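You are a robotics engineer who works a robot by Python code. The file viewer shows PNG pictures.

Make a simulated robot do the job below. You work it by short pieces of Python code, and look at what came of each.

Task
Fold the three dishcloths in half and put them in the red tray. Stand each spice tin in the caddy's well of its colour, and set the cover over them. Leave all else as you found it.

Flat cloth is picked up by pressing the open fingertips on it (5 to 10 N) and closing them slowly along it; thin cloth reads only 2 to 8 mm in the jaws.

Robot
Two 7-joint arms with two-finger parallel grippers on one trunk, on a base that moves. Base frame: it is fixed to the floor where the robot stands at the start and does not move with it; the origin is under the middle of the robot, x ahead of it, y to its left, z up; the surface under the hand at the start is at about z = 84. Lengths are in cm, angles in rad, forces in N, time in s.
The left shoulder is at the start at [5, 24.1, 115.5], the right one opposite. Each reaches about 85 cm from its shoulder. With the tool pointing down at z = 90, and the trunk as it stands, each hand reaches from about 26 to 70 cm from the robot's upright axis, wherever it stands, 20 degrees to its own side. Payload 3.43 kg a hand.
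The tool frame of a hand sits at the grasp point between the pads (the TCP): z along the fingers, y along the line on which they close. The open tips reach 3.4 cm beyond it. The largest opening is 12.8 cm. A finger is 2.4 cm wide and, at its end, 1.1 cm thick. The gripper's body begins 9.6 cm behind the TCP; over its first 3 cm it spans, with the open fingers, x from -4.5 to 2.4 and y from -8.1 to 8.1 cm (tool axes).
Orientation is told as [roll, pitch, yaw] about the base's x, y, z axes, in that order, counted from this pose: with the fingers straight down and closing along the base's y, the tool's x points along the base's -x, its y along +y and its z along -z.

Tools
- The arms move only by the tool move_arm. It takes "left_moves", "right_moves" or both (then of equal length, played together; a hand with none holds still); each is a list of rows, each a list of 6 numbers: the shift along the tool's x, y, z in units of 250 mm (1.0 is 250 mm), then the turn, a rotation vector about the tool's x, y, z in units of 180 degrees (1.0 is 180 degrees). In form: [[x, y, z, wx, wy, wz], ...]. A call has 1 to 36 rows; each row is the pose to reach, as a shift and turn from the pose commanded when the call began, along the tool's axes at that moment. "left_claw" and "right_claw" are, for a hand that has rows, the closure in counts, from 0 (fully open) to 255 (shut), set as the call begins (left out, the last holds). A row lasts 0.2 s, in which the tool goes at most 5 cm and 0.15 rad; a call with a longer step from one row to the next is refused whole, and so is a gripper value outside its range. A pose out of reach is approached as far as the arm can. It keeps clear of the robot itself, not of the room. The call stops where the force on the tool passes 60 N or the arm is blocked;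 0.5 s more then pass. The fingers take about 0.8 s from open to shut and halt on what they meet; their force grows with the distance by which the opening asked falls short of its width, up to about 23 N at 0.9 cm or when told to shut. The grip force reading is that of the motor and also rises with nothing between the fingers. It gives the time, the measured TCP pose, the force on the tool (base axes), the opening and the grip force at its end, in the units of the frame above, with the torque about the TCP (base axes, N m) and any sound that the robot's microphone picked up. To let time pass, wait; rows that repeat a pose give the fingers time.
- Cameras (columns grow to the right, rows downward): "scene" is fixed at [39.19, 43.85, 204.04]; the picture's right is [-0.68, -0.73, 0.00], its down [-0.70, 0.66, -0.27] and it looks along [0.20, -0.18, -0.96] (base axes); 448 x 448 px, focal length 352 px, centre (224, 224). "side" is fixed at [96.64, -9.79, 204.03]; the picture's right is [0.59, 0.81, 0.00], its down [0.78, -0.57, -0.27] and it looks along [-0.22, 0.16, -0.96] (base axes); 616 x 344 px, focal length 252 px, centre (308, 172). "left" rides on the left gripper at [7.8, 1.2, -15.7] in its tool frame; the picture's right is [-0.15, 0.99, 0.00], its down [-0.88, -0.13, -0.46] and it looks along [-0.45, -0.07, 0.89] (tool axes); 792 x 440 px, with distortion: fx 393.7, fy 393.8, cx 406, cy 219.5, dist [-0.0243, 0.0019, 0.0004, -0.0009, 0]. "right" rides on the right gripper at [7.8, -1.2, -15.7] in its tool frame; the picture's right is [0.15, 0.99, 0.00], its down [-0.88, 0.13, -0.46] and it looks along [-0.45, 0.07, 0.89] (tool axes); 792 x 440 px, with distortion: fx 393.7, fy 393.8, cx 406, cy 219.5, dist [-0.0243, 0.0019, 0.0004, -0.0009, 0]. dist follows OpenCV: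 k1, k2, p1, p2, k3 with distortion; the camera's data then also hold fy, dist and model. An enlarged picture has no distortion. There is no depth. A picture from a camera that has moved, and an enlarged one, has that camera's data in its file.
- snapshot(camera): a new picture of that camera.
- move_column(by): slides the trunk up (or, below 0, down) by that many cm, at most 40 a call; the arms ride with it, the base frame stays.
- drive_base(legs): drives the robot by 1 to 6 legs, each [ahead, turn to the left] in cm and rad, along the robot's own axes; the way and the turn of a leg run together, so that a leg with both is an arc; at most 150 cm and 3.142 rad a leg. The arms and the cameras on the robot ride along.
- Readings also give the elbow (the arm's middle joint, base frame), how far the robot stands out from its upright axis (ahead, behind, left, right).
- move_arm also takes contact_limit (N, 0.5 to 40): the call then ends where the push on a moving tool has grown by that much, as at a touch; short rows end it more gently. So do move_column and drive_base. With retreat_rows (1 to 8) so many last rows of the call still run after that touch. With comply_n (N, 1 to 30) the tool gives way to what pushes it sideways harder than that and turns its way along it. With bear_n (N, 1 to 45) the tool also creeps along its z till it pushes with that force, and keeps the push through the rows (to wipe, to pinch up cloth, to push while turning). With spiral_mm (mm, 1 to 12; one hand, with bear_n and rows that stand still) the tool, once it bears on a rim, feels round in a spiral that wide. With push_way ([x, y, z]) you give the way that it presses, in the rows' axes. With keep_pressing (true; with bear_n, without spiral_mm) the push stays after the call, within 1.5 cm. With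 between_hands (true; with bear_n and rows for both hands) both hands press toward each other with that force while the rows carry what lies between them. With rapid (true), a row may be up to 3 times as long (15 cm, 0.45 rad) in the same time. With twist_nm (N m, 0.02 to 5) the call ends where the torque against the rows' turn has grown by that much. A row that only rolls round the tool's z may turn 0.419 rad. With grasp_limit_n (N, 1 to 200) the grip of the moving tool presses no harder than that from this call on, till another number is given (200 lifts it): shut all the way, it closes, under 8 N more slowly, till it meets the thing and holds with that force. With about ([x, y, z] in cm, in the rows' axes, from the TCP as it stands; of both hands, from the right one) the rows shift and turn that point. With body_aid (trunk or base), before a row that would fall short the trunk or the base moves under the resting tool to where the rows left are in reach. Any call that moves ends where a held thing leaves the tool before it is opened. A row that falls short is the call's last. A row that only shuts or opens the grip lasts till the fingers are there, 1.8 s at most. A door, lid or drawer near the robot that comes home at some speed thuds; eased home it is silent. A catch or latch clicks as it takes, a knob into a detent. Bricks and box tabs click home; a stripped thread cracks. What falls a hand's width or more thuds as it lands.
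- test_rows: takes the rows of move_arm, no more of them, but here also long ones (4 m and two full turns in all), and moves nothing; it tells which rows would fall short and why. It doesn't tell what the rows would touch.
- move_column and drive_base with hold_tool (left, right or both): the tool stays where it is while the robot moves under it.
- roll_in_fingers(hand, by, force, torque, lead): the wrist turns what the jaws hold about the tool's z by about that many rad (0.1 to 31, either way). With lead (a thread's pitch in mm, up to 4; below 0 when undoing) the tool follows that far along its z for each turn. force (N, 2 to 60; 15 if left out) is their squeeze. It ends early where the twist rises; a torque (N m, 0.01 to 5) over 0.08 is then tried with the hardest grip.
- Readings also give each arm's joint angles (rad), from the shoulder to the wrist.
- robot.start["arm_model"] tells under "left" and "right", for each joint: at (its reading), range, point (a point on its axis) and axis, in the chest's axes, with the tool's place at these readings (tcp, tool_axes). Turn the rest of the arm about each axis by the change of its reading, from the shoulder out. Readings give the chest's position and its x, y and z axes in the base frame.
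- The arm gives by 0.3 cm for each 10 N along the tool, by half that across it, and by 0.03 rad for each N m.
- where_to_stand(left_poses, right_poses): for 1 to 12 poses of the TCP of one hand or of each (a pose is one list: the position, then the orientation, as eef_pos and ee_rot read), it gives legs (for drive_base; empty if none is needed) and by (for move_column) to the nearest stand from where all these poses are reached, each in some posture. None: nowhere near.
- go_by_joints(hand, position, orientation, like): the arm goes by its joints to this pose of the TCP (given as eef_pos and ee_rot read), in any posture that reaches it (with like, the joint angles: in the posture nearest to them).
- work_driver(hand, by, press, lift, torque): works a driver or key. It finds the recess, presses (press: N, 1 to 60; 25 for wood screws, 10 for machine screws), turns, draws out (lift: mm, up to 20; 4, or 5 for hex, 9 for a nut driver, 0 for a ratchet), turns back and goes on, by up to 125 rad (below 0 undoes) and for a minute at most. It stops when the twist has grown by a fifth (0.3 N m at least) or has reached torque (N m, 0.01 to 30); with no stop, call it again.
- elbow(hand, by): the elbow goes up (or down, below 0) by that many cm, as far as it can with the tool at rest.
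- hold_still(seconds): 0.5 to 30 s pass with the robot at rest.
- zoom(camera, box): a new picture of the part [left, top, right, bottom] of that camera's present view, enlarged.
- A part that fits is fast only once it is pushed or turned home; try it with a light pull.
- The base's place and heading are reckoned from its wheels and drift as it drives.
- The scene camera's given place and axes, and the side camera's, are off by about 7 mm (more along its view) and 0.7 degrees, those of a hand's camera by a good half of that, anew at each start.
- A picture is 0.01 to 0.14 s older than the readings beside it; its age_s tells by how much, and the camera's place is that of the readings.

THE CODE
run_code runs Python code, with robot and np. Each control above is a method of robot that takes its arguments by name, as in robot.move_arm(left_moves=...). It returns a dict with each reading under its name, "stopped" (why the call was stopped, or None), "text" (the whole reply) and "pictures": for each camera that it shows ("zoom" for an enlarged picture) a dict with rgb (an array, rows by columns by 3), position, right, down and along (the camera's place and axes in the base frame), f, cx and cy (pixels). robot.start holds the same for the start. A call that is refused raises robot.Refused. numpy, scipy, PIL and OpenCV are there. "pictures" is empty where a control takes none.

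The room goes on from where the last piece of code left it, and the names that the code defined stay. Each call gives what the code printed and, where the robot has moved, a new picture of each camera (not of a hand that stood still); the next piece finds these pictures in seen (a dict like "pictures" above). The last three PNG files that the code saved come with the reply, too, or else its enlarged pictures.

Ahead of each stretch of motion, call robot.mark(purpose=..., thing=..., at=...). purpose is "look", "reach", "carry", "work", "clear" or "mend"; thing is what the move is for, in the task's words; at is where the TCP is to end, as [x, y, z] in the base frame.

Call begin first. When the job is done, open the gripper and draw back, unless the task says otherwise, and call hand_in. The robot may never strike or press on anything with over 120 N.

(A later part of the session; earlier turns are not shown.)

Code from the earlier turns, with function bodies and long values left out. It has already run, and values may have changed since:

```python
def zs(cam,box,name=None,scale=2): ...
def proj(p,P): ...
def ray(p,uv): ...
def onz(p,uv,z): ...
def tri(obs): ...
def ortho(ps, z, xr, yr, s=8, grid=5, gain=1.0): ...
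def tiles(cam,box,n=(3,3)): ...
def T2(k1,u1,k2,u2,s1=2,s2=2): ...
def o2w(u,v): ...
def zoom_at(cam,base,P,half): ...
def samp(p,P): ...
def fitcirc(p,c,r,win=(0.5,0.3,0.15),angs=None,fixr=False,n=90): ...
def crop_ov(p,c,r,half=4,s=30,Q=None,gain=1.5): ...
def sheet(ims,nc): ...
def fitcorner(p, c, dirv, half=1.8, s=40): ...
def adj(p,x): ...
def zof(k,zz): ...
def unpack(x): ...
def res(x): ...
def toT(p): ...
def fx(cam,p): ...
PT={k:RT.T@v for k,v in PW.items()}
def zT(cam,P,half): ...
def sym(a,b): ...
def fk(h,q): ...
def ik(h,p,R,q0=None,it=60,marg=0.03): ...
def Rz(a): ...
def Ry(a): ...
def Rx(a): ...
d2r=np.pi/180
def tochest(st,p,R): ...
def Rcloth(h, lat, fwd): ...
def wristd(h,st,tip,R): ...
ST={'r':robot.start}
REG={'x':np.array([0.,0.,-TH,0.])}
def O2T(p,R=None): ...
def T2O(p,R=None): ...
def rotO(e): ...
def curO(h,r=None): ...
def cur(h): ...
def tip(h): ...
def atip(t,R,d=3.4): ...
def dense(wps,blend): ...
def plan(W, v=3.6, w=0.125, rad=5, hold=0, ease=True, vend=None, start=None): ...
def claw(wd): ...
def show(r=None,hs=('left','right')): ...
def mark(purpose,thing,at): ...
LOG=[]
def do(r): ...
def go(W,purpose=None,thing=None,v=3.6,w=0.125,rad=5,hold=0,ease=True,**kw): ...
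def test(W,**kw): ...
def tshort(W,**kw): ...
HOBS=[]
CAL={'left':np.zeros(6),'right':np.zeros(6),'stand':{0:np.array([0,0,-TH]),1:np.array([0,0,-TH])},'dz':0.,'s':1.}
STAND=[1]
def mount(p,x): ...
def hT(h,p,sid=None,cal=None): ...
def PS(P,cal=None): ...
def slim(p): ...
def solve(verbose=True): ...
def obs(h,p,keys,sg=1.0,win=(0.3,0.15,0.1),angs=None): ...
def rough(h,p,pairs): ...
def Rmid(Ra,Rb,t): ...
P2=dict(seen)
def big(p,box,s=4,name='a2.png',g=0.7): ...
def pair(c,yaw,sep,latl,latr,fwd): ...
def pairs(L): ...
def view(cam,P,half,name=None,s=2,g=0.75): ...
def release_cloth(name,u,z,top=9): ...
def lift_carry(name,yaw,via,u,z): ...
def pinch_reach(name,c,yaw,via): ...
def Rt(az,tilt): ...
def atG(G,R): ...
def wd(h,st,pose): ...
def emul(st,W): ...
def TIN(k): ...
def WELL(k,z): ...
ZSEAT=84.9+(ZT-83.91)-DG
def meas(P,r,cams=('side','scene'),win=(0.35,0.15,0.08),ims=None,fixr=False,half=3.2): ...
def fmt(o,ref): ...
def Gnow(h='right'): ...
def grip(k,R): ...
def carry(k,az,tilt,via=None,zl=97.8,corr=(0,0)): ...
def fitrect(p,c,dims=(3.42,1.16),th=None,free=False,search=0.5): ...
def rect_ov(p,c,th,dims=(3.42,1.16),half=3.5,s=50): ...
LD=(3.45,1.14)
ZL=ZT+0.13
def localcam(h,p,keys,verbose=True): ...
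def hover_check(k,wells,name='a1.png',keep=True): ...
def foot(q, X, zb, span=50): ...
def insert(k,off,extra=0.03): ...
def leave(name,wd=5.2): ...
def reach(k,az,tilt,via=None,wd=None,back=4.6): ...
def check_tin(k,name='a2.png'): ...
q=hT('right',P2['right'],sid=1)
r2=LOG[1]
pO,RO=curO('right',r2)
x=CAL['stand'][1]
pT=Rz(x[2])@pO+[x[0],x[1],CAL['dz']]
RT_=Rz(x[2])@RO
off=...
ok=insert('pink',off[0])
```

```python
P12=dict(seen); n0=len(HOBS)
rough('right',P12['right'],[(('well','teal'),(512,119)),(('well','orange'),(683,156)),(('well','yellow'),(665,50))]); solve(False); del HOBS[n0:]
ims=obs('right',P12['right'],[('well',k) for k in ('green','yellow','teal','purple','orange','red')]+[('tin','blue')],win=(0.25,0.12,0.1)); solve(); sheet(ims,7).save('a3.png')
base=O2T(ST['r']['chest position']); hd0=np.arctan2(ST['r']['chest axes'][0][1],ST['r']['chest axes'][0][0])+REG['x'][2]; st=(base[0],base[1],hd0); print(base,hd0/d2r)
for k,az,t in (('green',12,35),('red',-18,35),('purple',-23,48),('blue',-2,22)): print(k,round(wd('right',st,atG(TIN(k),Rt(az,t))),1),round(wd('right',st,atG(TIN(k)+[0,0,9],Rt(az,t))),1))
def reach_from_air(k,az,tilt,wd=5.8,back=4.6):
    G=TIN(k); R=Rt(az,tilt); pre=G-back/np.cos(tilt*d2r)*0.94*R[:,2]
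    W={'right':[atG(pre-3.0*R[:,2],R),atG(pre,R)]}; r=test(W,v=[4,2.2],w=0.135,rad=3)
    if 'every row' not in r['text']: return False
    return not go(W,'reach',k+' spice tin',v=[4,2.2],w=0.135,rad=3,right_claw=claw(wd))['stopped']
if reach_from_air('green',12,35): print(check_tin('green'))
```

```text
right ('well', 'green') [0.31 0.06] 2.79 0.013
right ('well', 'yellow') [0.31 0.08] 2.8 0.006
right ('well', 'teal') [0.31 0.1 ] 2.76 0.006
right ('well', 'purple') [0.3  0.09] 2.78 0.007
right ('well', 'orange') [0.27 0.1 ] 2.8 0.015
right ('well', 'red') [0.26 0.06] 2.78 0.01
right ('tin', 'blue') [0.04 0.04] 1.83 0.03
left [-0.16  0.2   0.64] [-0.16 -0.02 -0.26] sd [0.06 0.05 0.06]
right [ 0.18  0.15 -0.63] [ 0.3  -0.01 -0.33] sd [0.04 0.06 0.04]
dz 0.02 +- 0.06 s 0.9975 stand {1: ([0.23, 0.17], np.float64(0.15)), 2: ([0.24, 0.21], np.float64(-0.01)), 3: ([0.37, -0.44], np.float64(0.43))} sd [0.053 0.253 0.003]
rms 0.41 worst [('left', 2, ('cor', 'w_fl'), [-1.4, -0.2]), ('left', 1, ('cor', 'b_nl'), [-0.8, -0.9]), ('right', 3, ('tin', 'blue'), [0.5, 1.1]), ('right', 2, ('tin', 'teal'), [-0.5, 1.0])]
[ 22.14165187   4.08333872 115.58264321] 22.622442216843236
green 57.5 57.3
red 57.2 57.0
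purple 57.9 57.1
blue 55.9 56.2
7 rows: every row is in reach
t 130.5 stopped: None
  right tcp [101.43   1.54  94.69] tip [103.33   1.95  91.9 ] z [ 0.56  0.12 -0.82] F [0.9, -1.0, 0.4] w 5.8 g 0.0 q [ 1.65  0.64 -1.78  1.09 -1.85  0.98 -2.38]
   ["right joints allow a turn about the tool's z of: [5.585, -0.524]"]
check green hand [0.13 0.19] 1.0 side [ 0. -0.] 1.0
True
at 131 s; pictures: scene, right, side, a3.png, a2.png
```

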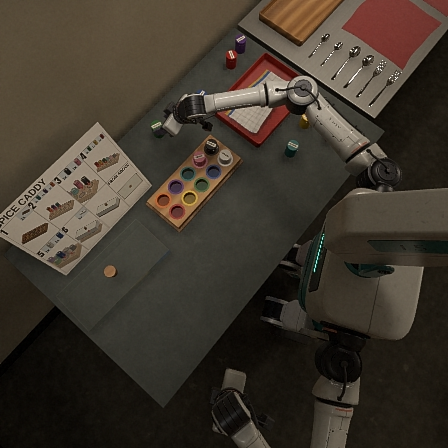

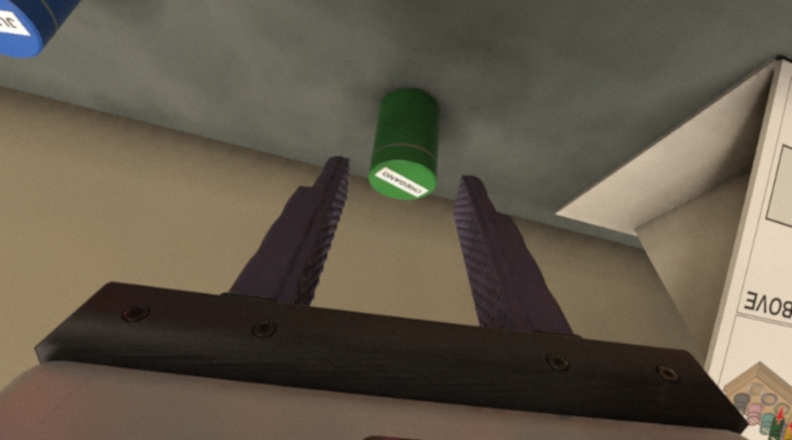

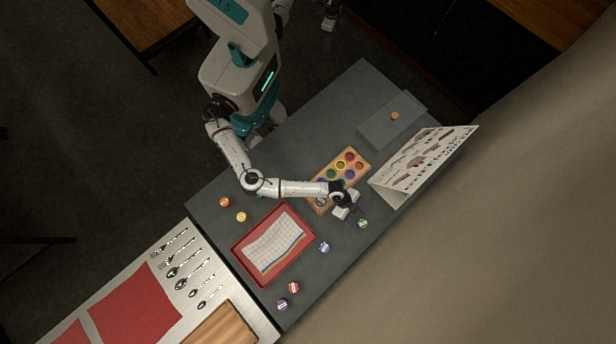

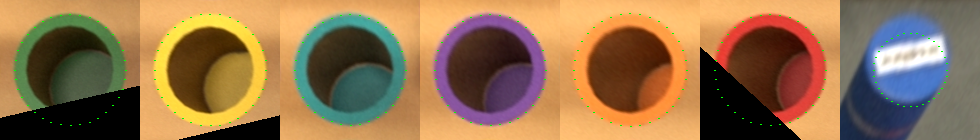

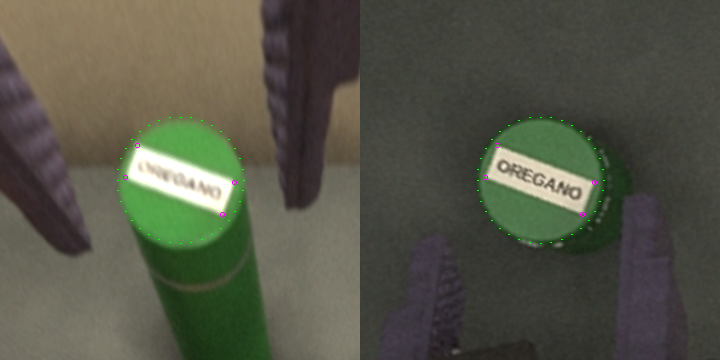

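```python
HOBS[:]=[o for o in HOBS if not (o[1]==3 and o[3]==('tin','blue'))]
def add_label(k):
    ph=robot.snapshot(camera='right')['pictures']['right']; q=hT('right',ph); P=PS(PT['tin',k]); a=fitrect(q,np.r_[P[:2],ZL],LD)
    if a[3]>0.8: HOBS.append(('right',STAND[0],slim(ph),('tin',k),np.r_[PT['tin',k][:2],ZL],proj(q,a[0])[0],0.7))
    solve(False); q2=hT('right',ph); print('  after solve',(onz(q2,proj(q,a[0]),ZL)-P)[:2].round(2),CAL['stand'][STAND[0]].round(4))
add_label('green')
if grip('green',Rt(12,35)) and carry('green',5,35,zl=98.3):
    off=hover_check('green',['blue','yellow','teal','red','purple','orange'])
```

```text
after solve [0.02 0.  ] [ 0.2544  0.1394 -0.1159]
t 131.8 stopped: None
  right tcp [104.34   2.1   90.45] tip [106.26   2.5   87.67] z [ 0.56  0.12 -0.82] F [1.5, -0.3, 1.1] w 5.8 g 0.1 q [ 1.54  0.51 -1.76  0.82 -1.8   0.88 -2.52]
   ["right joints allow a turn about the tool's z of: [5.585, -0.349]"]
t 133.0 stopped: None
  right tcp [104.32   2.11  90.45] tip [106.24   2.51  87.67] z [ 0.56  0.12 -0.82] F [1.6, 0.3, 1.1] w 4.07 g 17.3 q [ 1.54  0.52 -1.75  0.82 -1.8   0.88 -2.52]
   ["right joints allow a turn about the tool's z of: [5.585, -0.349]"]
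  G-target [-0.04 -0.01  0.03]
14 rows: every row is in reach
t 136.2 stopped: None
  right tcp [77.77  8.29 94.87] tip [79.7   8.48 92.08] z [ 0.57  0.05 -0.82] F [0.7, 0.0, -0.8] w 4.07 g 16.7 q [ 1.78  0.65 -1.87  1.99 -2.1   1.4  -1.42]
   ["right joints allow a turn about the tool's z of: [5.061, -1.745]"]
  well blue [-0.02 -0.  ] 2.77 1.0;  well yellow [0.02 0.02] 2.8 0.99;  well teal [-0.04 -0.03] 2.74 0.52;  well red [-0.01 -0.  ] 2.77 1.0;  well purple [-0.05  0.03] 2.74 0.77;  well orange [-0.01  0.02] 2.81 0.9;
  cam corr [ 0.01  0.01 -0.01] [-0.02 -0.01 -0.  ]
kin [ 0.01 -0.16] z 94.54 | side [ 0.03 -0.09] 1.0 | hand [-0.  -0.1] 1.0 | tri [ 0.03 -0.1 ] z 94.52 [0.0, 0.0]
at 136 s; pictures: scene, right, side, a1.png
```

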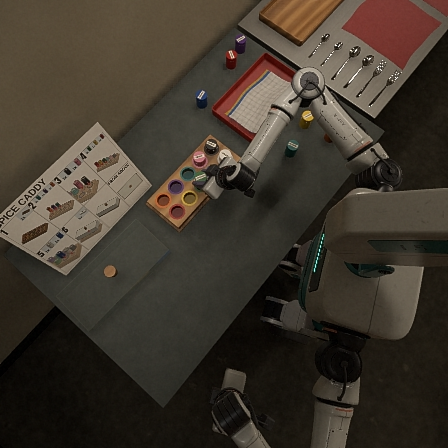

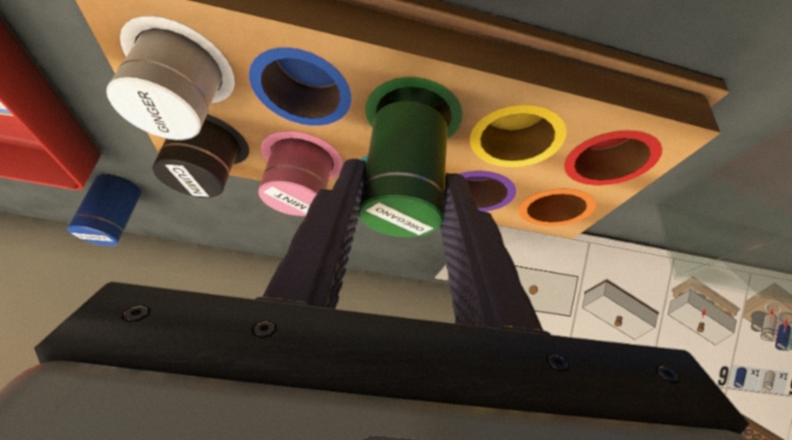

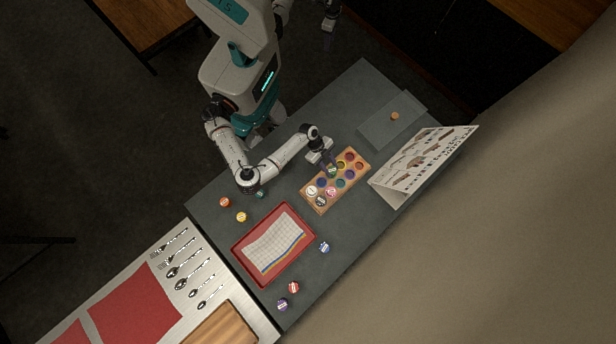

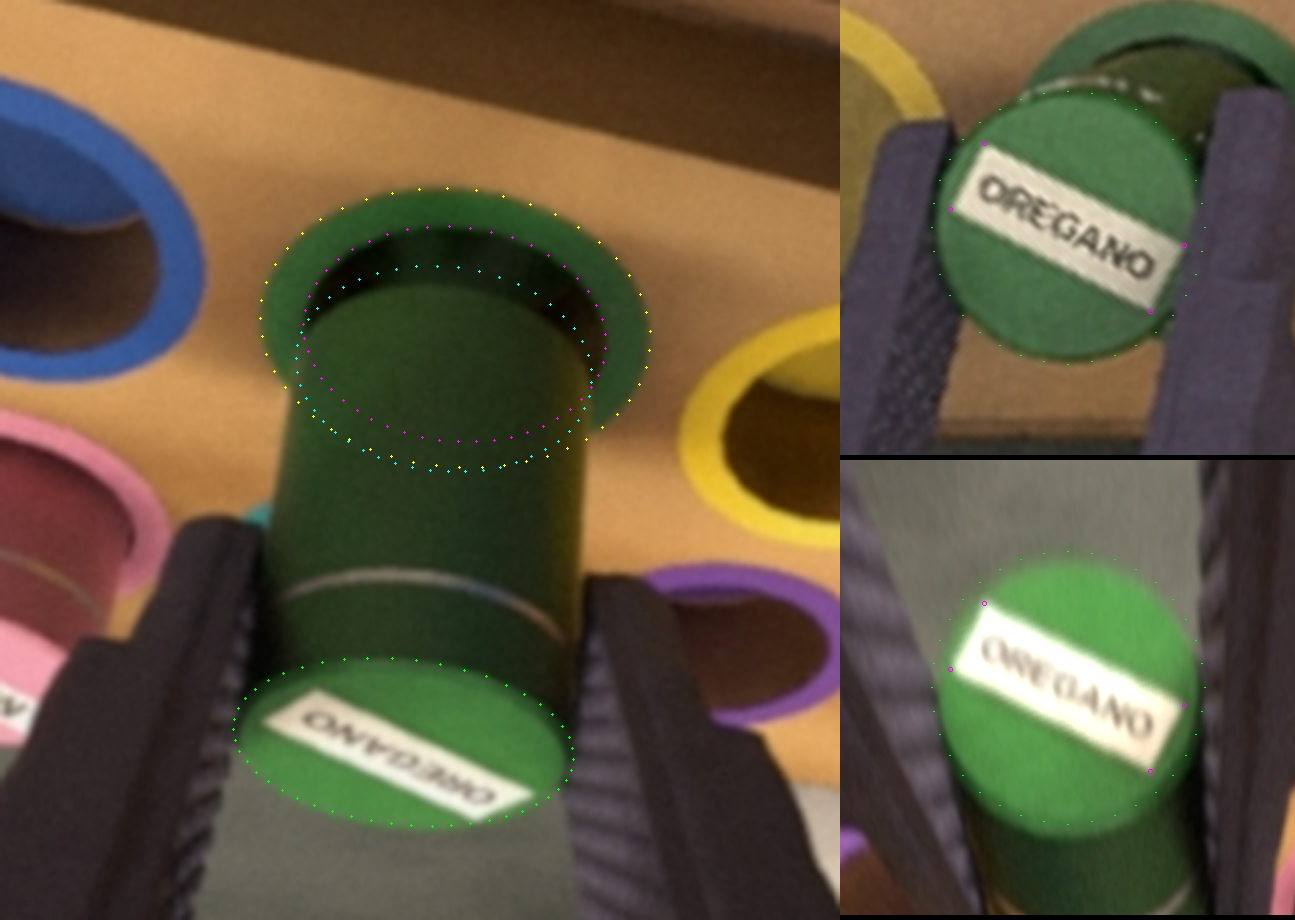

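```python
ok=insert('green',off[0]); print(ok)
if ok and leave('green spice tin',5.8) and reach('red',-18,35) and check_tin('red'):
    add_label('red')
    if grip('red',Rt(-18,35)) and carry('red',8,35,zl=98.3,corr=(0,0)):
        off=hover_check('red',['yellow','teal','purple','blue'])
```

```text
t 138.4 stopped: None
  right tcp [77.78  8.41 91.45] tip [79.72  8.59 88.66] z [ 0.57  0.05 -0.82] F [-0.1, 0.3, 0.9] w 4.07 g 17.6 q [ 1.72  0.64 -1.9   1.97 -2.18  1.37 -1.38]
   ["right joints allow a turn about the tool's z of: [5.061, -1.92]"]
  went [ 0.01  0.12 -3.42] asked [-0.03  0.1  -3.46]
True
17 rows: every row is in reach
t 143.0 stopped: None
  right tcp [100.17 -36.98  94.97] tip [102.02 -37.58  92.18] z [ 0.54 -0.18 -0.82] F [1.5, 0.4, -1.3] w 5.8 g 0.1 q [ 1.77  1.23 -1.92  1.09 -1.81  0.96 -2.46]
   ["right joints allow a turn about the tool's z of: [5.411, -0.524]"]
check red hand [-0.04  0.02] 1.0 side [0.01 0.01] 1.0
  after solve [-0.03  0.02] [ 0.257   0.1228 -0.1158]
t 144.4 stopped: None
  right tcp [103.14 -37.8   90.43] tip [105.01 -38.4   87.65] z [ 0.55 -0.18 -0.82] F [-1.0, 0.6, 0.2] w 5.8 g 0.1 q [ 1.6   1.09 -1.9   0.82 -1.67  0.82 -2.57]
   ["right joints allow a turn about the tool's z of: [5.585, -0.349]"]
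t 145.5 stopped: None
  right tcp [103.13 -37.84  90.44] tip [105.   -38.44  87.66] z [ 0.55 -0.18 -0.82] F [-0.7, 0.3, 0.0] w 4.1 g 16.1 q [ 1.6   1.09 -1.9   0.82 -1.67  0.82 -2.57]
   ["right joints allow a turn about the tool's z of: [5.585, -0.349]"]
  G-target [0.03 0.02 0.02]
23 rows: every row is in reach
t 150.5 stopped: None
  right tcp [77.97 21.35 94.86] tip [79.9  21.62 92.07] z [ 0.57  0.08 -0.82] F [1.1, -1.0, 0.3] w 4.1 g 16.2 q [ 1.76  0.24 -1.86  1.58 -2.    1.36 -1.46]
   ["right joints allow a turn about the tool's z of: [5.061, -1.571]"]
  well yellow [ 0.01 -0.01] 2.8 1.0;  well teal [-0.01 -0.01] 2.76 0.84;  well purple [-0.   -0.01] 2.78 1.0;  well blue [0.1  0.09] 2.67 0.66;
  cam corr [-0.01  0.   -0.  ] [-0.01 -0.02  0.03]
kin [0.22 0.15] z 94.53 | side [0.2  0.21] 1.0 | hand [0.13 0.23] 1.0 | tri [0.19 0.23] z 94.49 [0.02, 0.02]
at 150 s; pictures: scene, right, side, a2.png, a1.png
```

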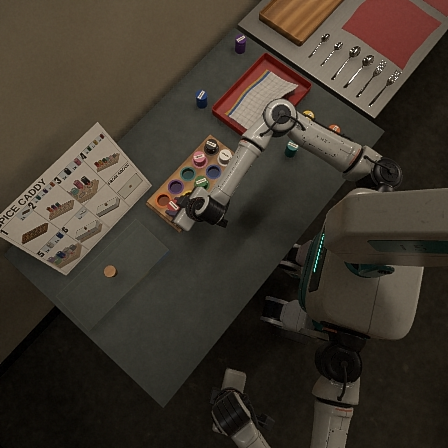

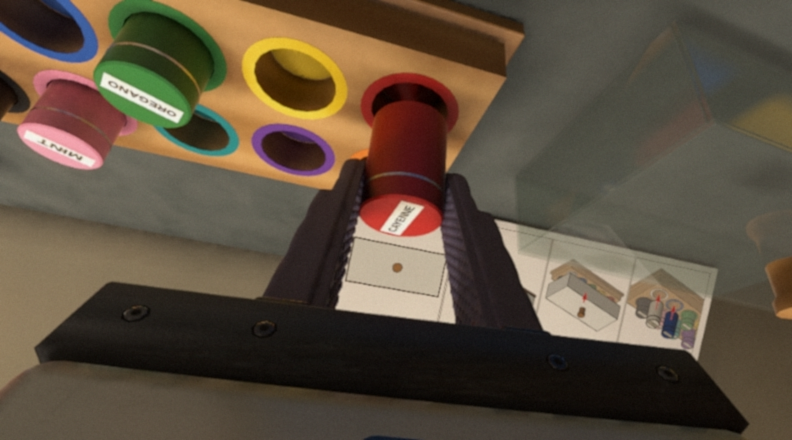

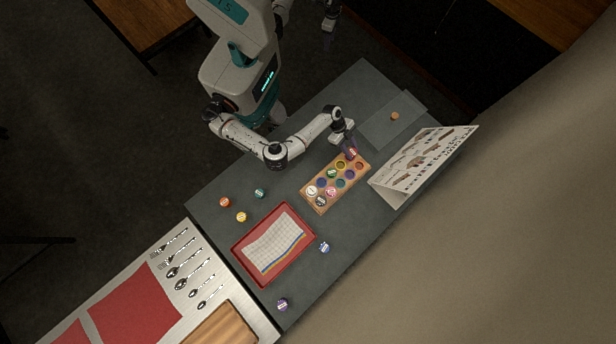

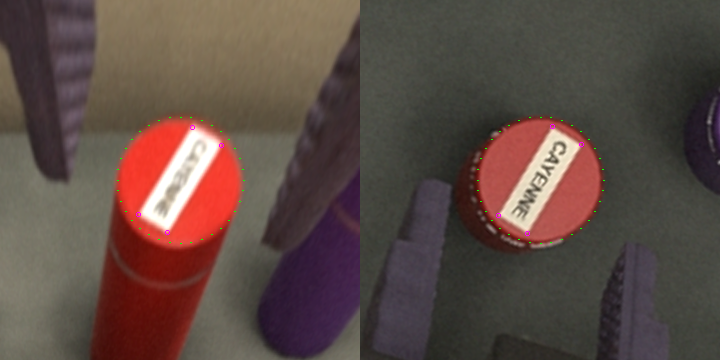

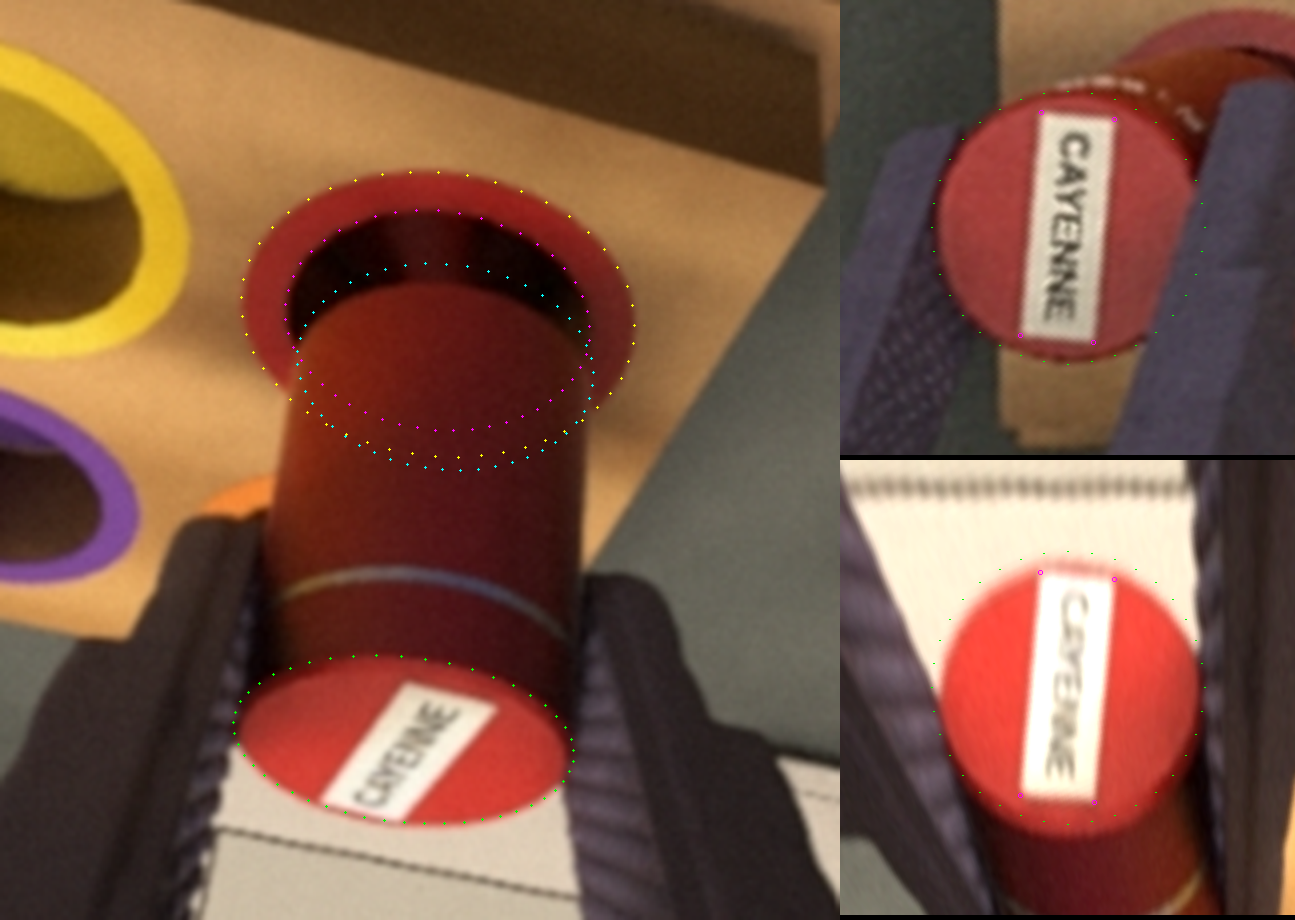

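```python
ok=insert('red',off[0]); print(ok)
if ok and leave('red spice tin',5.8) and reach('purple',-23,47,back=3.9) and check_tin('purple'):
    add_label('purple')
    if grip('purple',Rt(-23,47)) and carry('purple',3,47,zl=98.3,corr=(0,-0.05)):
        off=hover_check('purple',['yellow','teal','orange'])
```

```text
t 152.6 stopped: None
  right tcp [77.81 21.18 91.46] tip [79.73 21.44 88.67] z [ 0.57  0.08 -0.82] F [1.2, -0.5, 0.0] w 4.1 g 16.5 q [ 1.71  0.24 -1.9   1.58 -2.07  1.33 -1.41]
   ["right joints allow a turn about the tool's z of: [4.887, -1.745]"]
  went [-0.16 -0.17 -3.4 ] asked [-0.19 -0.23 -3.43]
True
22 rows: every row is in reach
t 157.8 stopped: None
  right tcp [100.88 -44.14  93.8 ] tip [103.17 -45.11  91.48] z [ 0.67 -0.29 -0.68] F [1.2, -0.9, 0.5] w 5.8 g 0.1 q [ 1.79  1.32 -2.08  1.11 -2.03  0.69 -2.22]
   ["right joints allow a turn about the tool's z of: [5.236, -0.698]"]
check purple hand [-0.07  0.03] 1.0 side [-0.01  0.01] 1.0
  after solve [-0.07  0.03] [ 0.2554  0.1211 -0.1157]
t 159.3 stopped: None
  right tcp [104.7  -45.57  90.14] tip [106.99 -46.54  87.83] z [ 0.68 -0.29 -0.68] F [-0.1, 0.3, -0.1] w 5.8 g 0.0 q [ 1.57  1.12 -2.05  0.73 -1.71  0.52 -2.45]
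   ["right joints allow a turn about the tool's z of: [5.411, -0.524]"]
t 160.4 stopped: None
  right tcp [104.69 -45.58  90.16] tip [106.98 -46.56  87.85] z [ 0.68 -0.29 -0.68] F [-0.1, 0.2, -0.3] w 4.07 g 17.8 q [ 1.57  1.12 -2.05  0.73 -1.72  0.52 -2.45]
   ["right joints allow a turn about the tool's z of: [5.411, -0.524]"]
  G-target [ 0.   -0.    0.05]
23 rows: every row is in reach
t 165.6 stopped: None
  right tcp [83.73 14.77 94.58] tip [86.21 14.91 92.26] z [ 0.73  0.04 -0.68] F [0.9, -1.3, -0.2] w 4.07 g 18.0 q [ 1.78  0.4  -1.98  1.71 -2.27  1.34 -1.3 ]
   ["right joints allow a turn about the tool's z of: [4.887, -1.92]"]
  well yellow [-0.04 -0.01] 2.82 0.72;  well teal [-0.01 -0.03] 2.77 0.76;  well orange [0.   0.03] 2.82 0.71;
  cam corr [ 0.07  0.03 -0.03] [-0.02  0.02 -0.02]
kin [-0.07 -0.11] z 94.56 | side [-0.04 -0.02] 1.0 | hand [-0.25 -0.07] 0.94 | tri [-0.04 -0.03] z 94.5 [0.01, 0.01]
at 166 s; pictures: scene, right, side, a2.png, a1.png
```

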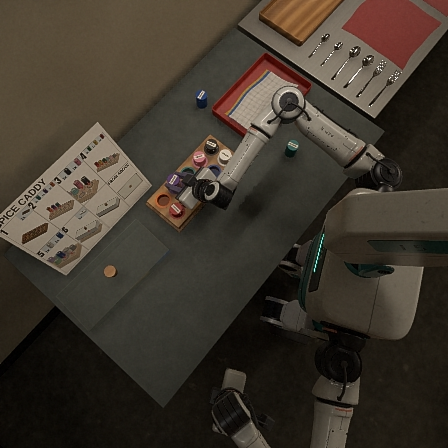

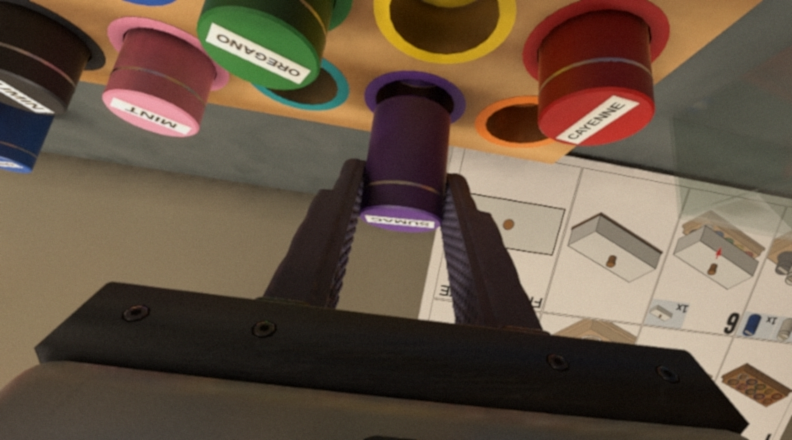

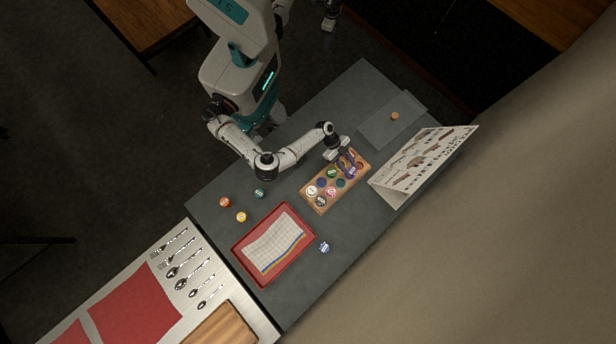

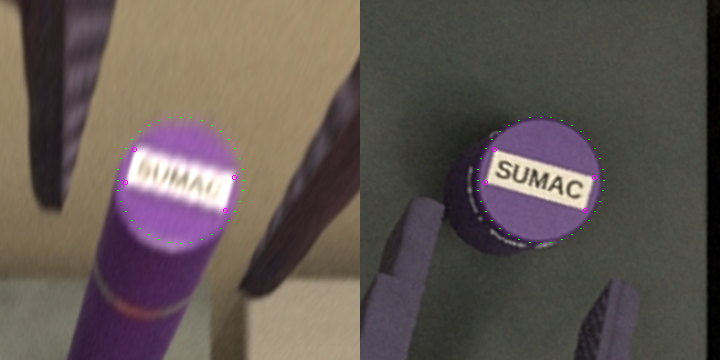

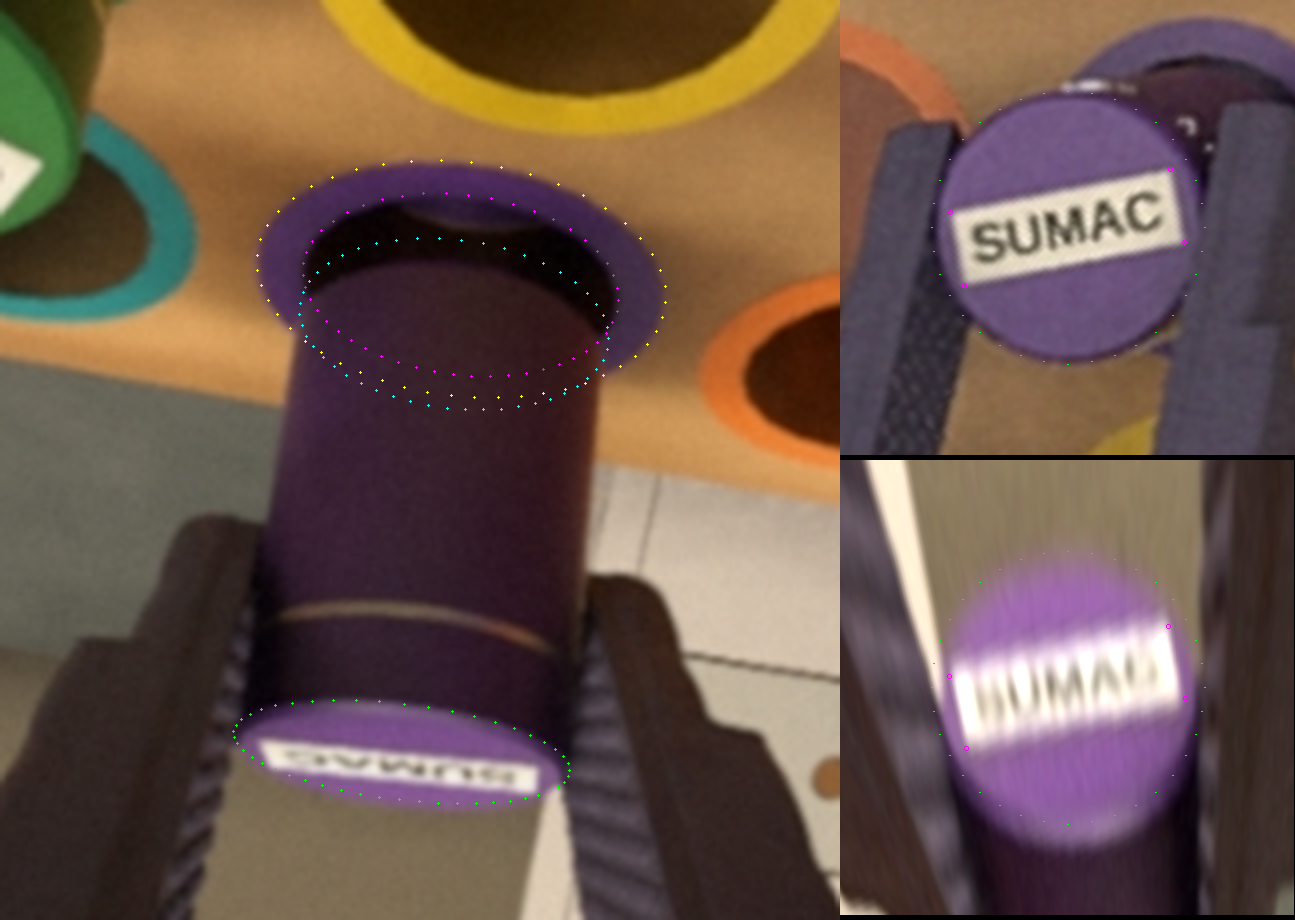

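```python
ok=insert('purple',off[0]); print(ok)
if ok and leave('purple spice tin',5.4) and reach('blue',-2,23,wd=5.8) and check_tin('blue'):
    add_label('blue')
    if grip('blue',Rt(-2,23)) and carry('blue',0,23,zl=98.5,corr=(0,-0.05)):
        off=hover_check('blue',['yellow','teal','orange'])
```

```text
t 167.7 stopped: None
  right tcp [83.77 14.8  91.18] tip [86.25 14.95 88.86] z [ 0.73  0.04 -0.68] F [0.8, -0.6, 0.2] w 4.07 g 17.6 q [ 1.71  0.38 -2.01  1.69 -2.34  1.31 -1.26]
   ["right joints allow a turn about the tool's z of: [4.712, -1.92]"]
  went [ 0.04  0.04 -3.4 ] asked [ 0.04  0.03 -3.44]
True
14 rows: every row is in reach
t 171.7 stopped: None
  right tcp [ 98.71 -17.45  94.92] tip [100.02 -17.5   91.79] z [ 0.39 -0.02 -0.92] F [1.5, 0.9, 1.1] w 5.76 g 0.0 q [ 1.78  0.94 -1.91  1.12 -1.62  1.15 -2.51]
   ["right joints allow a turn about the tool's z of: [5.411, -0.349]"]
check blue hand [ 0.05 -0.01] 1.0 side [0.05 0.02] 1.0
  after solve [ 0.04 -0.01] [ 0.2443  0.1544 -0.1161]
t 173.2 stopped: None
  right tcp [100.75 -17.43  90.66] tip [102.07 -17.48  87.53] z [ 0.39 -0.02 -0.92] F [0.5, -0.9, 1.7] w 5.76 g 0.1 q [ 1.67  0.86 -1.9   0.96 -1.59  1.06 -2.57]
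   ["right joints allow a turn about the tool's z of: [5.585, -0.349]"]
t 174.1 stopped: None
  right tcp [100.72 -17.5   90.67] tip [102.05 -17.54  87.55] z [ 0.39 -0.01 -0.92] F [1.1, -0.6, 1.2] w 4.1 g 16.4 q [ 1.67  0.87 -1.9   0.97 -1.59  1.05 -2.57]
   ["right joints allow a turn about the tool's z of: [5.585, -0.349]"]
  G-target [ 0.04 -0.02  0.03]
15 rows: every row is in reach
t 177.6 stopped: None
  right tcp [78.18  2.18 95.06] tip [79.52  2.17 91.94] z [ 0.39 -0.   -0.92] F [0.8, -0.1, -0.4] w 4.1 g 15.7 q [ 1.92  0.79 -1.97  1.94 -1.8   1.34 -1.58]
   ["right joints allow a turn about the tool's z of: [4.712, -1.396]"]
  well yellow [ 0.01 -0.02] 2.79 1.0;  well teal [-0.14 -0.16] 2.89 0.66;  well orange [-0.02 -0.04] 2.79 0.91;
  cam corr [-0.02  0.    0.01] [ 0.03 -0.01  0.  ]
kin [0.04 0.  ] z 94.52 | side [0.02 0.08] 1.0 | hand [-0.    0.07] 1.0 | tri [0.02 0.07] z 94.5 [0.0, 0.0]
at 178 s; pictures: scene, right, side, a2.png, a1.png
```

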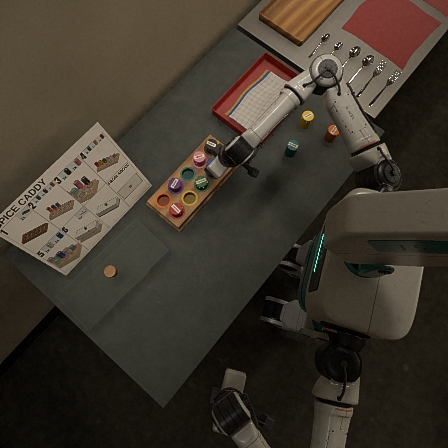

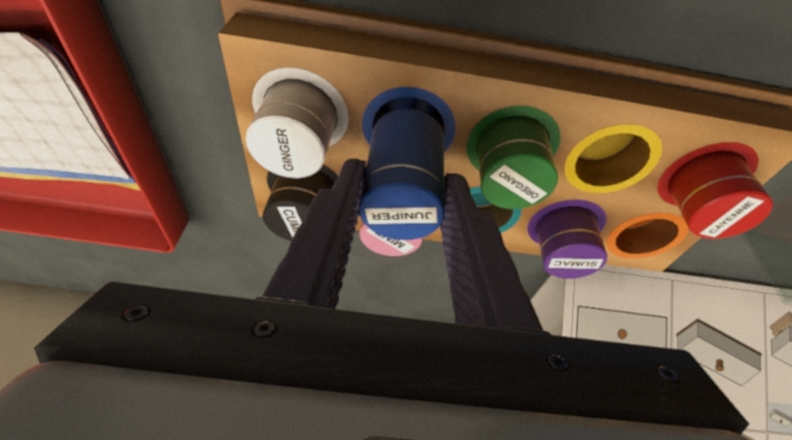

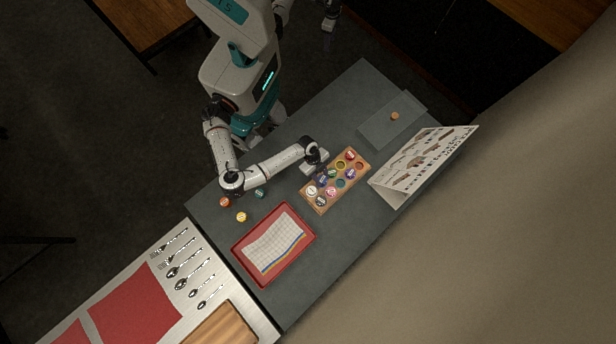

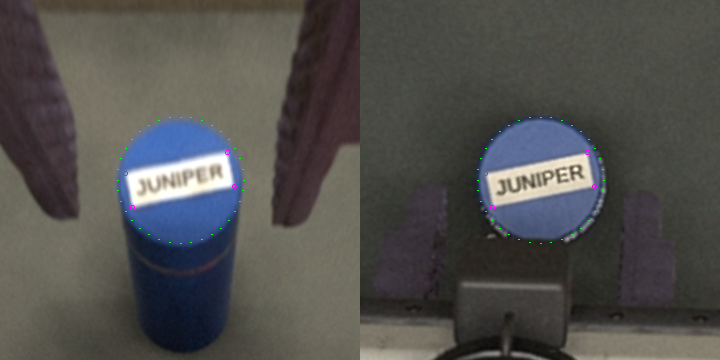

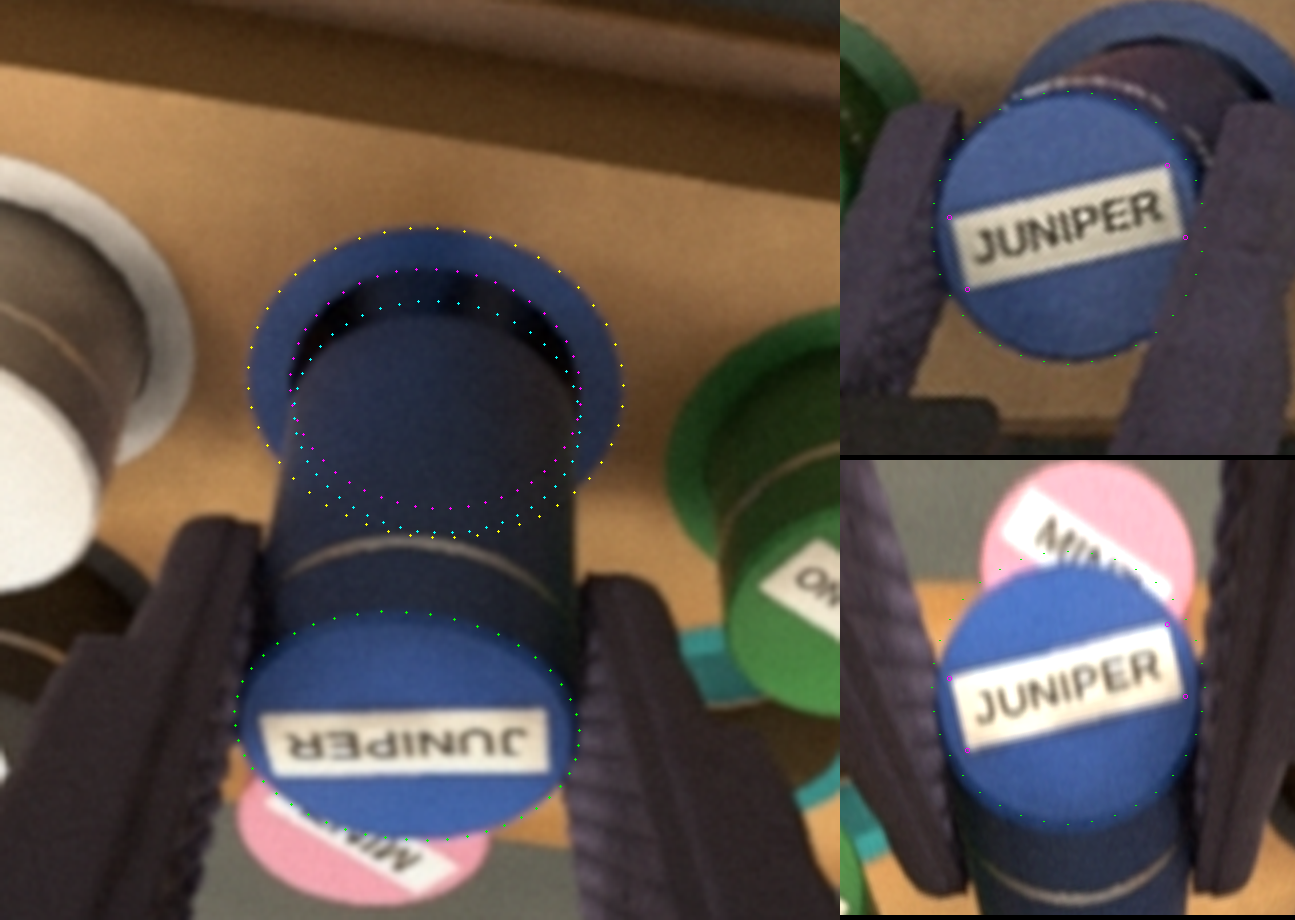

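```python
ok=insert('blue',off[0]); print(ok)
for k,azp,azw,t in (('teal',-60,0,20),('teal',-80,0,20),('yellow',-25,0,20),('yellow',0,0,20),('orange',-100,5,20),('orange',-115,5,20),('orange',0,5,20),('orange',-10,5,18)):
    G=TIN(k); R=Rt(azp,t); R2=Rt(azw,t)
    W={'right':[atG(Gnow()+[0,0,8],cur('right')[1]),atG(G-8*R[:,2],R),atG(G,R),atG(G+[0,0,9.5],R),atG(WELL(k,98.3),R2),atG(WELL(k,ZSEAT),R2)]}
    print(k,azp,round(wd('right',st,atG(G,R)),1),round(wd('right',st,atG(G-7*R[:,2],R)),1),round(wd('right',st,atG(WELL(k,97),R2)),1),tshort(W,v=8,w=0.25,rad=0.5)[:150])
```

```text
t 179.7 stopped: None
  right tcp [78.16  2.09 91.68] tip [79.5   2.07 88.56] z [ 0.39 -0.   -0.92] F [0.9, 0.0, -0.7] w 4.1 g 15.9 q [ 1.86  0.78 -2.    1.94 -1.88  1.29 -1.54]
   ["right joints allow a turn about the tool's z of: [4.712, -1.396]"]
  went [-0.02 -0.09 -3.38] asked [-0.02 -0.07 -3.44]
True
teal -60 23.1 22.3 47.9 every row is in reach
teal -80 26.0 26.0 47.9 every row is in reach
yellow -25 27.5 25.3 46.6 every row is in reach
yellow 0 29.2 27.7 46.6 every row is in reach
orange -100 24.7 24.2 55.1 right hand would fall short: row 17, 18, 19, 20, 21 (row 17: joint 1, 2 at its end (1 is at the shoulder); short by 1.6 cm and 0.035 rad; another post
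orange -115 26.9 27.0 55.1 right hand would fall short: row 8, 9, 10, 11, 12, 13 (row 8: joint 3, 6 at its end (1 is at the shoulder); short by 2.5 cm and 0.122 rad; another pos
orange 0 23.9 23.1 55.1 right hand would fall short: row 5, 6, 7, 8, 9, 10, 11, 12, 13 (row 5: joint 4 at its end (1 is at the shoulder); short by 5.5 cm and 0.0 rad; another
orange -10 23.1 22.1 55.8 right hand would fall short: row 5, 6, 7, 8, 9, 10, 11, 12 (row 5: joint 4 at its end (1 is at the shoulder); short by 4.5 cm and 0.017 rad; another p
at 180 s; pictures: scene, right, side
```

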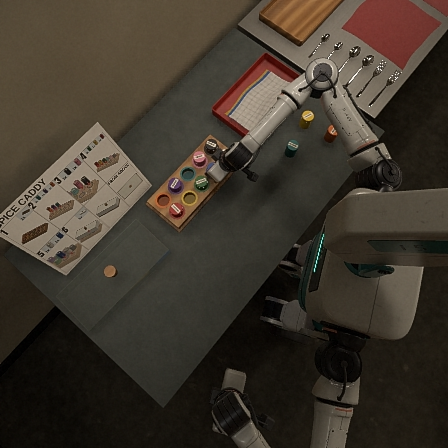

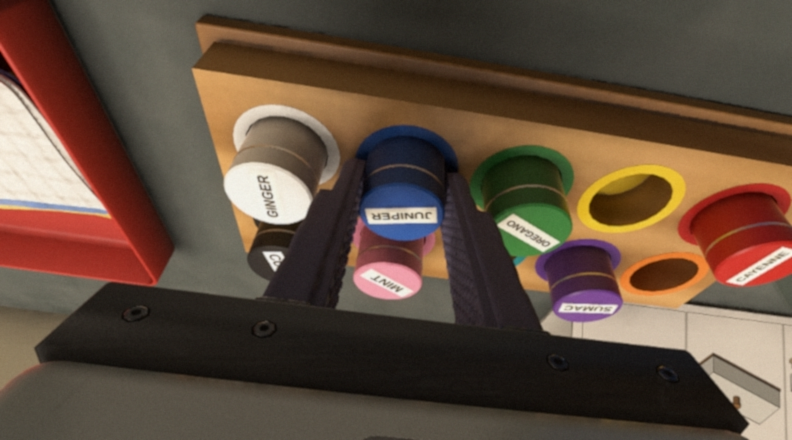

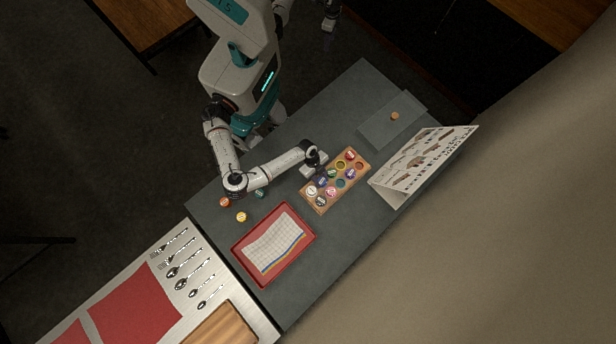

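```python
for k,azp,azw,t in (('orange',-20,8,11),('orange',-45,8,11),('orange',-70,8,11),('orange',-85,8,12),('orange',0,8,12),('orange',-90,8,15),('teal',0,0,8),('teal',-30,0,10),('teal',-75,0,18)):
    G=TIN(k); R=Rt(azp,t); R2=Rt(azw,t)
    W={'right':[atG(Gnow()+[0,0,8],cur('right')[1]),atG(G-8*R[:,2],R),atG(G,R),atG(G+[0,0,9.5],R),atG(WELL(k,98.3),R2),atG(WELL(k,ZSEAT),R2)]}
    print(k,azp,t,round(wd('right',st,atG(G,R)),1),round(wd('right',st,atG(G-7*R[:,2],R)),1),round(wd('right',st,atG(WELL(k,97),R2)),1),ik('right',*tochest(st,*atG(G,R)),q0=ST['r']['right_joint angles'])[0].round(2),tshort(W,v=6,w=0.2,rad=0.5)[:150])
```

```text
orange -20 11 24.6 24.0 58.2 [ 1.44  2.48 -1.6   2.44 -1.72  1.28 -2.41] right hand would fall short: row 7, 8, 9 (row 7: joint 4 at its end (1 is at the shoulder); short by 1.1 cm and 0.0 rad; another posture of the arm re
orange -45 11 24.0 23.2 58.2 [ 1.72  2.43 -1.69  2.47 -1.84  1.58 -1.93] right hand would fall short: row 8, 9 (row 8: joint 4 at its end (1 is at the shoulder); short by 5.9 cm and 0.105 rad; another posture of the arm rea
orange -70 11 24.4 23.8 58.2 [ 1.73  2.33 -1.71  2.45 -1.85  1.67 -1.42] every row is in reach
orange -85 12 24.9 24.4 57.9 [ 1.94  2.3  -1.82  2.43 -1.9   1.87 -1.16] every row is in reach
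orange 0 12 25.5 25.3 57.9 [ 1.4   2.53 -1.6   2.41 -1.63  1.18 -2.85] right hand would fall short: row 7, 8 (row 7: joint 4 at its end (1 is at the shoulder); short by 2.0 cm and 0.0 rad; another posture of the arm reach
orange -90 15 24.5 23.9 56.7 [ 1.72  2.22 -1.74  2.45 -1.88  1.76 -0.97] every row is in reach
teal 0 8 24.7 24.4 52.6 [ 2.05  1.89 -2.02  2.44 -1.78  1.61 -2.18] every row is in reach
teal -30 10 23.9 23.4 51.8 [ 2.03  1.81 -2.04  2.47 -1.83  1.64 -1.55] every row is in reach
teal -75 18 25.4 25.3 48.7 [ 1.98  1.52 -2.09  2.42 -1.8   1.75 -0.55] every row is in reach
at 180 s; pictures: scene, side
```

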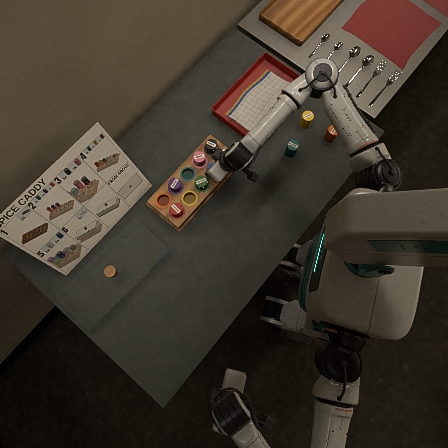

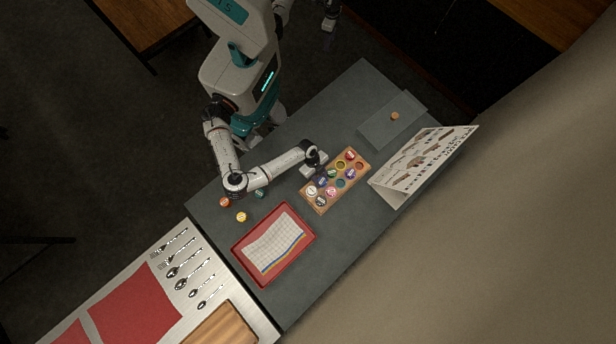

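```python
if ok and leave('blue spice tin',5.2) and reach('teal',-75,19) and check_tin('teal'):
    solve(False)
    if grip('teal',Rt(-75,19)) and carry('teal',0,19,zl=98.6,corr=(0,-0.07)):
        off=hover_check('teal',['yellow','orange'])
```

```text
16 rows: every row is in reach
t 184.0 stopped: None
  right tcp [ 62.79 -20.9   94.96] tip [ 63.07 -21.98  91.75] z [ 0.08 -0.32 -0.95] F [1.7, 1.1, 0.6] w 5.18 g 0.0 q [ 2.08  1.45 -2.03  2.42 -1.66  1.85 -0.51]
   ["right joints allow a turn about the tool's z of: [3.491, -2.443]"]
check teal hand [-0.01  0.06] 1.0 side [-0.02  0.04] 1.0
t 185.4 stopped: None
  right tcp [ 63.15 -22.32  90.71] tip [ 63.43 -23.39  87.49] z [ 0.08 -0.32 -0.95] F [0.6, 1.8, 1.4] w 5.18 g 0.1 q [ 1.98  1.5  -2.1   2.41 -1.82  1.76 -0.55]
   ["right joints allow a turn about the tool's z of: [3.491, -2.443]"]
t 186.2 stopped: None
  right tcp [ 63.14 -22.32  90.72] tip [ 63.42 -23.39  87.5 ] z [ 0.08 -0.32 -0.95] F [0.5, 1.7, 1.2] w 4.1 g 17.6 q [ 1.98  1.5  -2.1   2.41 -1.82  1.76 -0.55]
   ["right joints allow a turn about the tool's z of: [3.491, -2.443]"]
  G-target [-0.03  0.03  0.02]
18 rows: every row is in reach
t 190.2 stopped: None
  right tcp [84.59  8.56 95.39] tip [85.7   8.57 92.17] z [ 0.33  0.   -0.95] F [1.1, -1.0, -0.4] w 4.1 g 17.7 q [ 1.83  0.55 -1.89  1.48 -1.66  1.32 -1.81]
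   ["right joints allow a turn about the tool's z of: [4.887, -1.047]"]
  well yellow [0.01 0.01] 2.8 0.91;  well orange [-0.01 -0.  ] 2.79 0.96;
  cam corr [-0.02 -0.01  0.02] [ 0.01 -0.   -0.02]
kin [-0.1 -0. ] z 94.79 | side [0.02 0.07] 0.96 | hand [-0.01  0.06] 1.0 | tri [0.02 0.06] z 94.76 [0.0, 0.0]
at 190 s; pictures: scene, right, side, a2.png, a1.png
```

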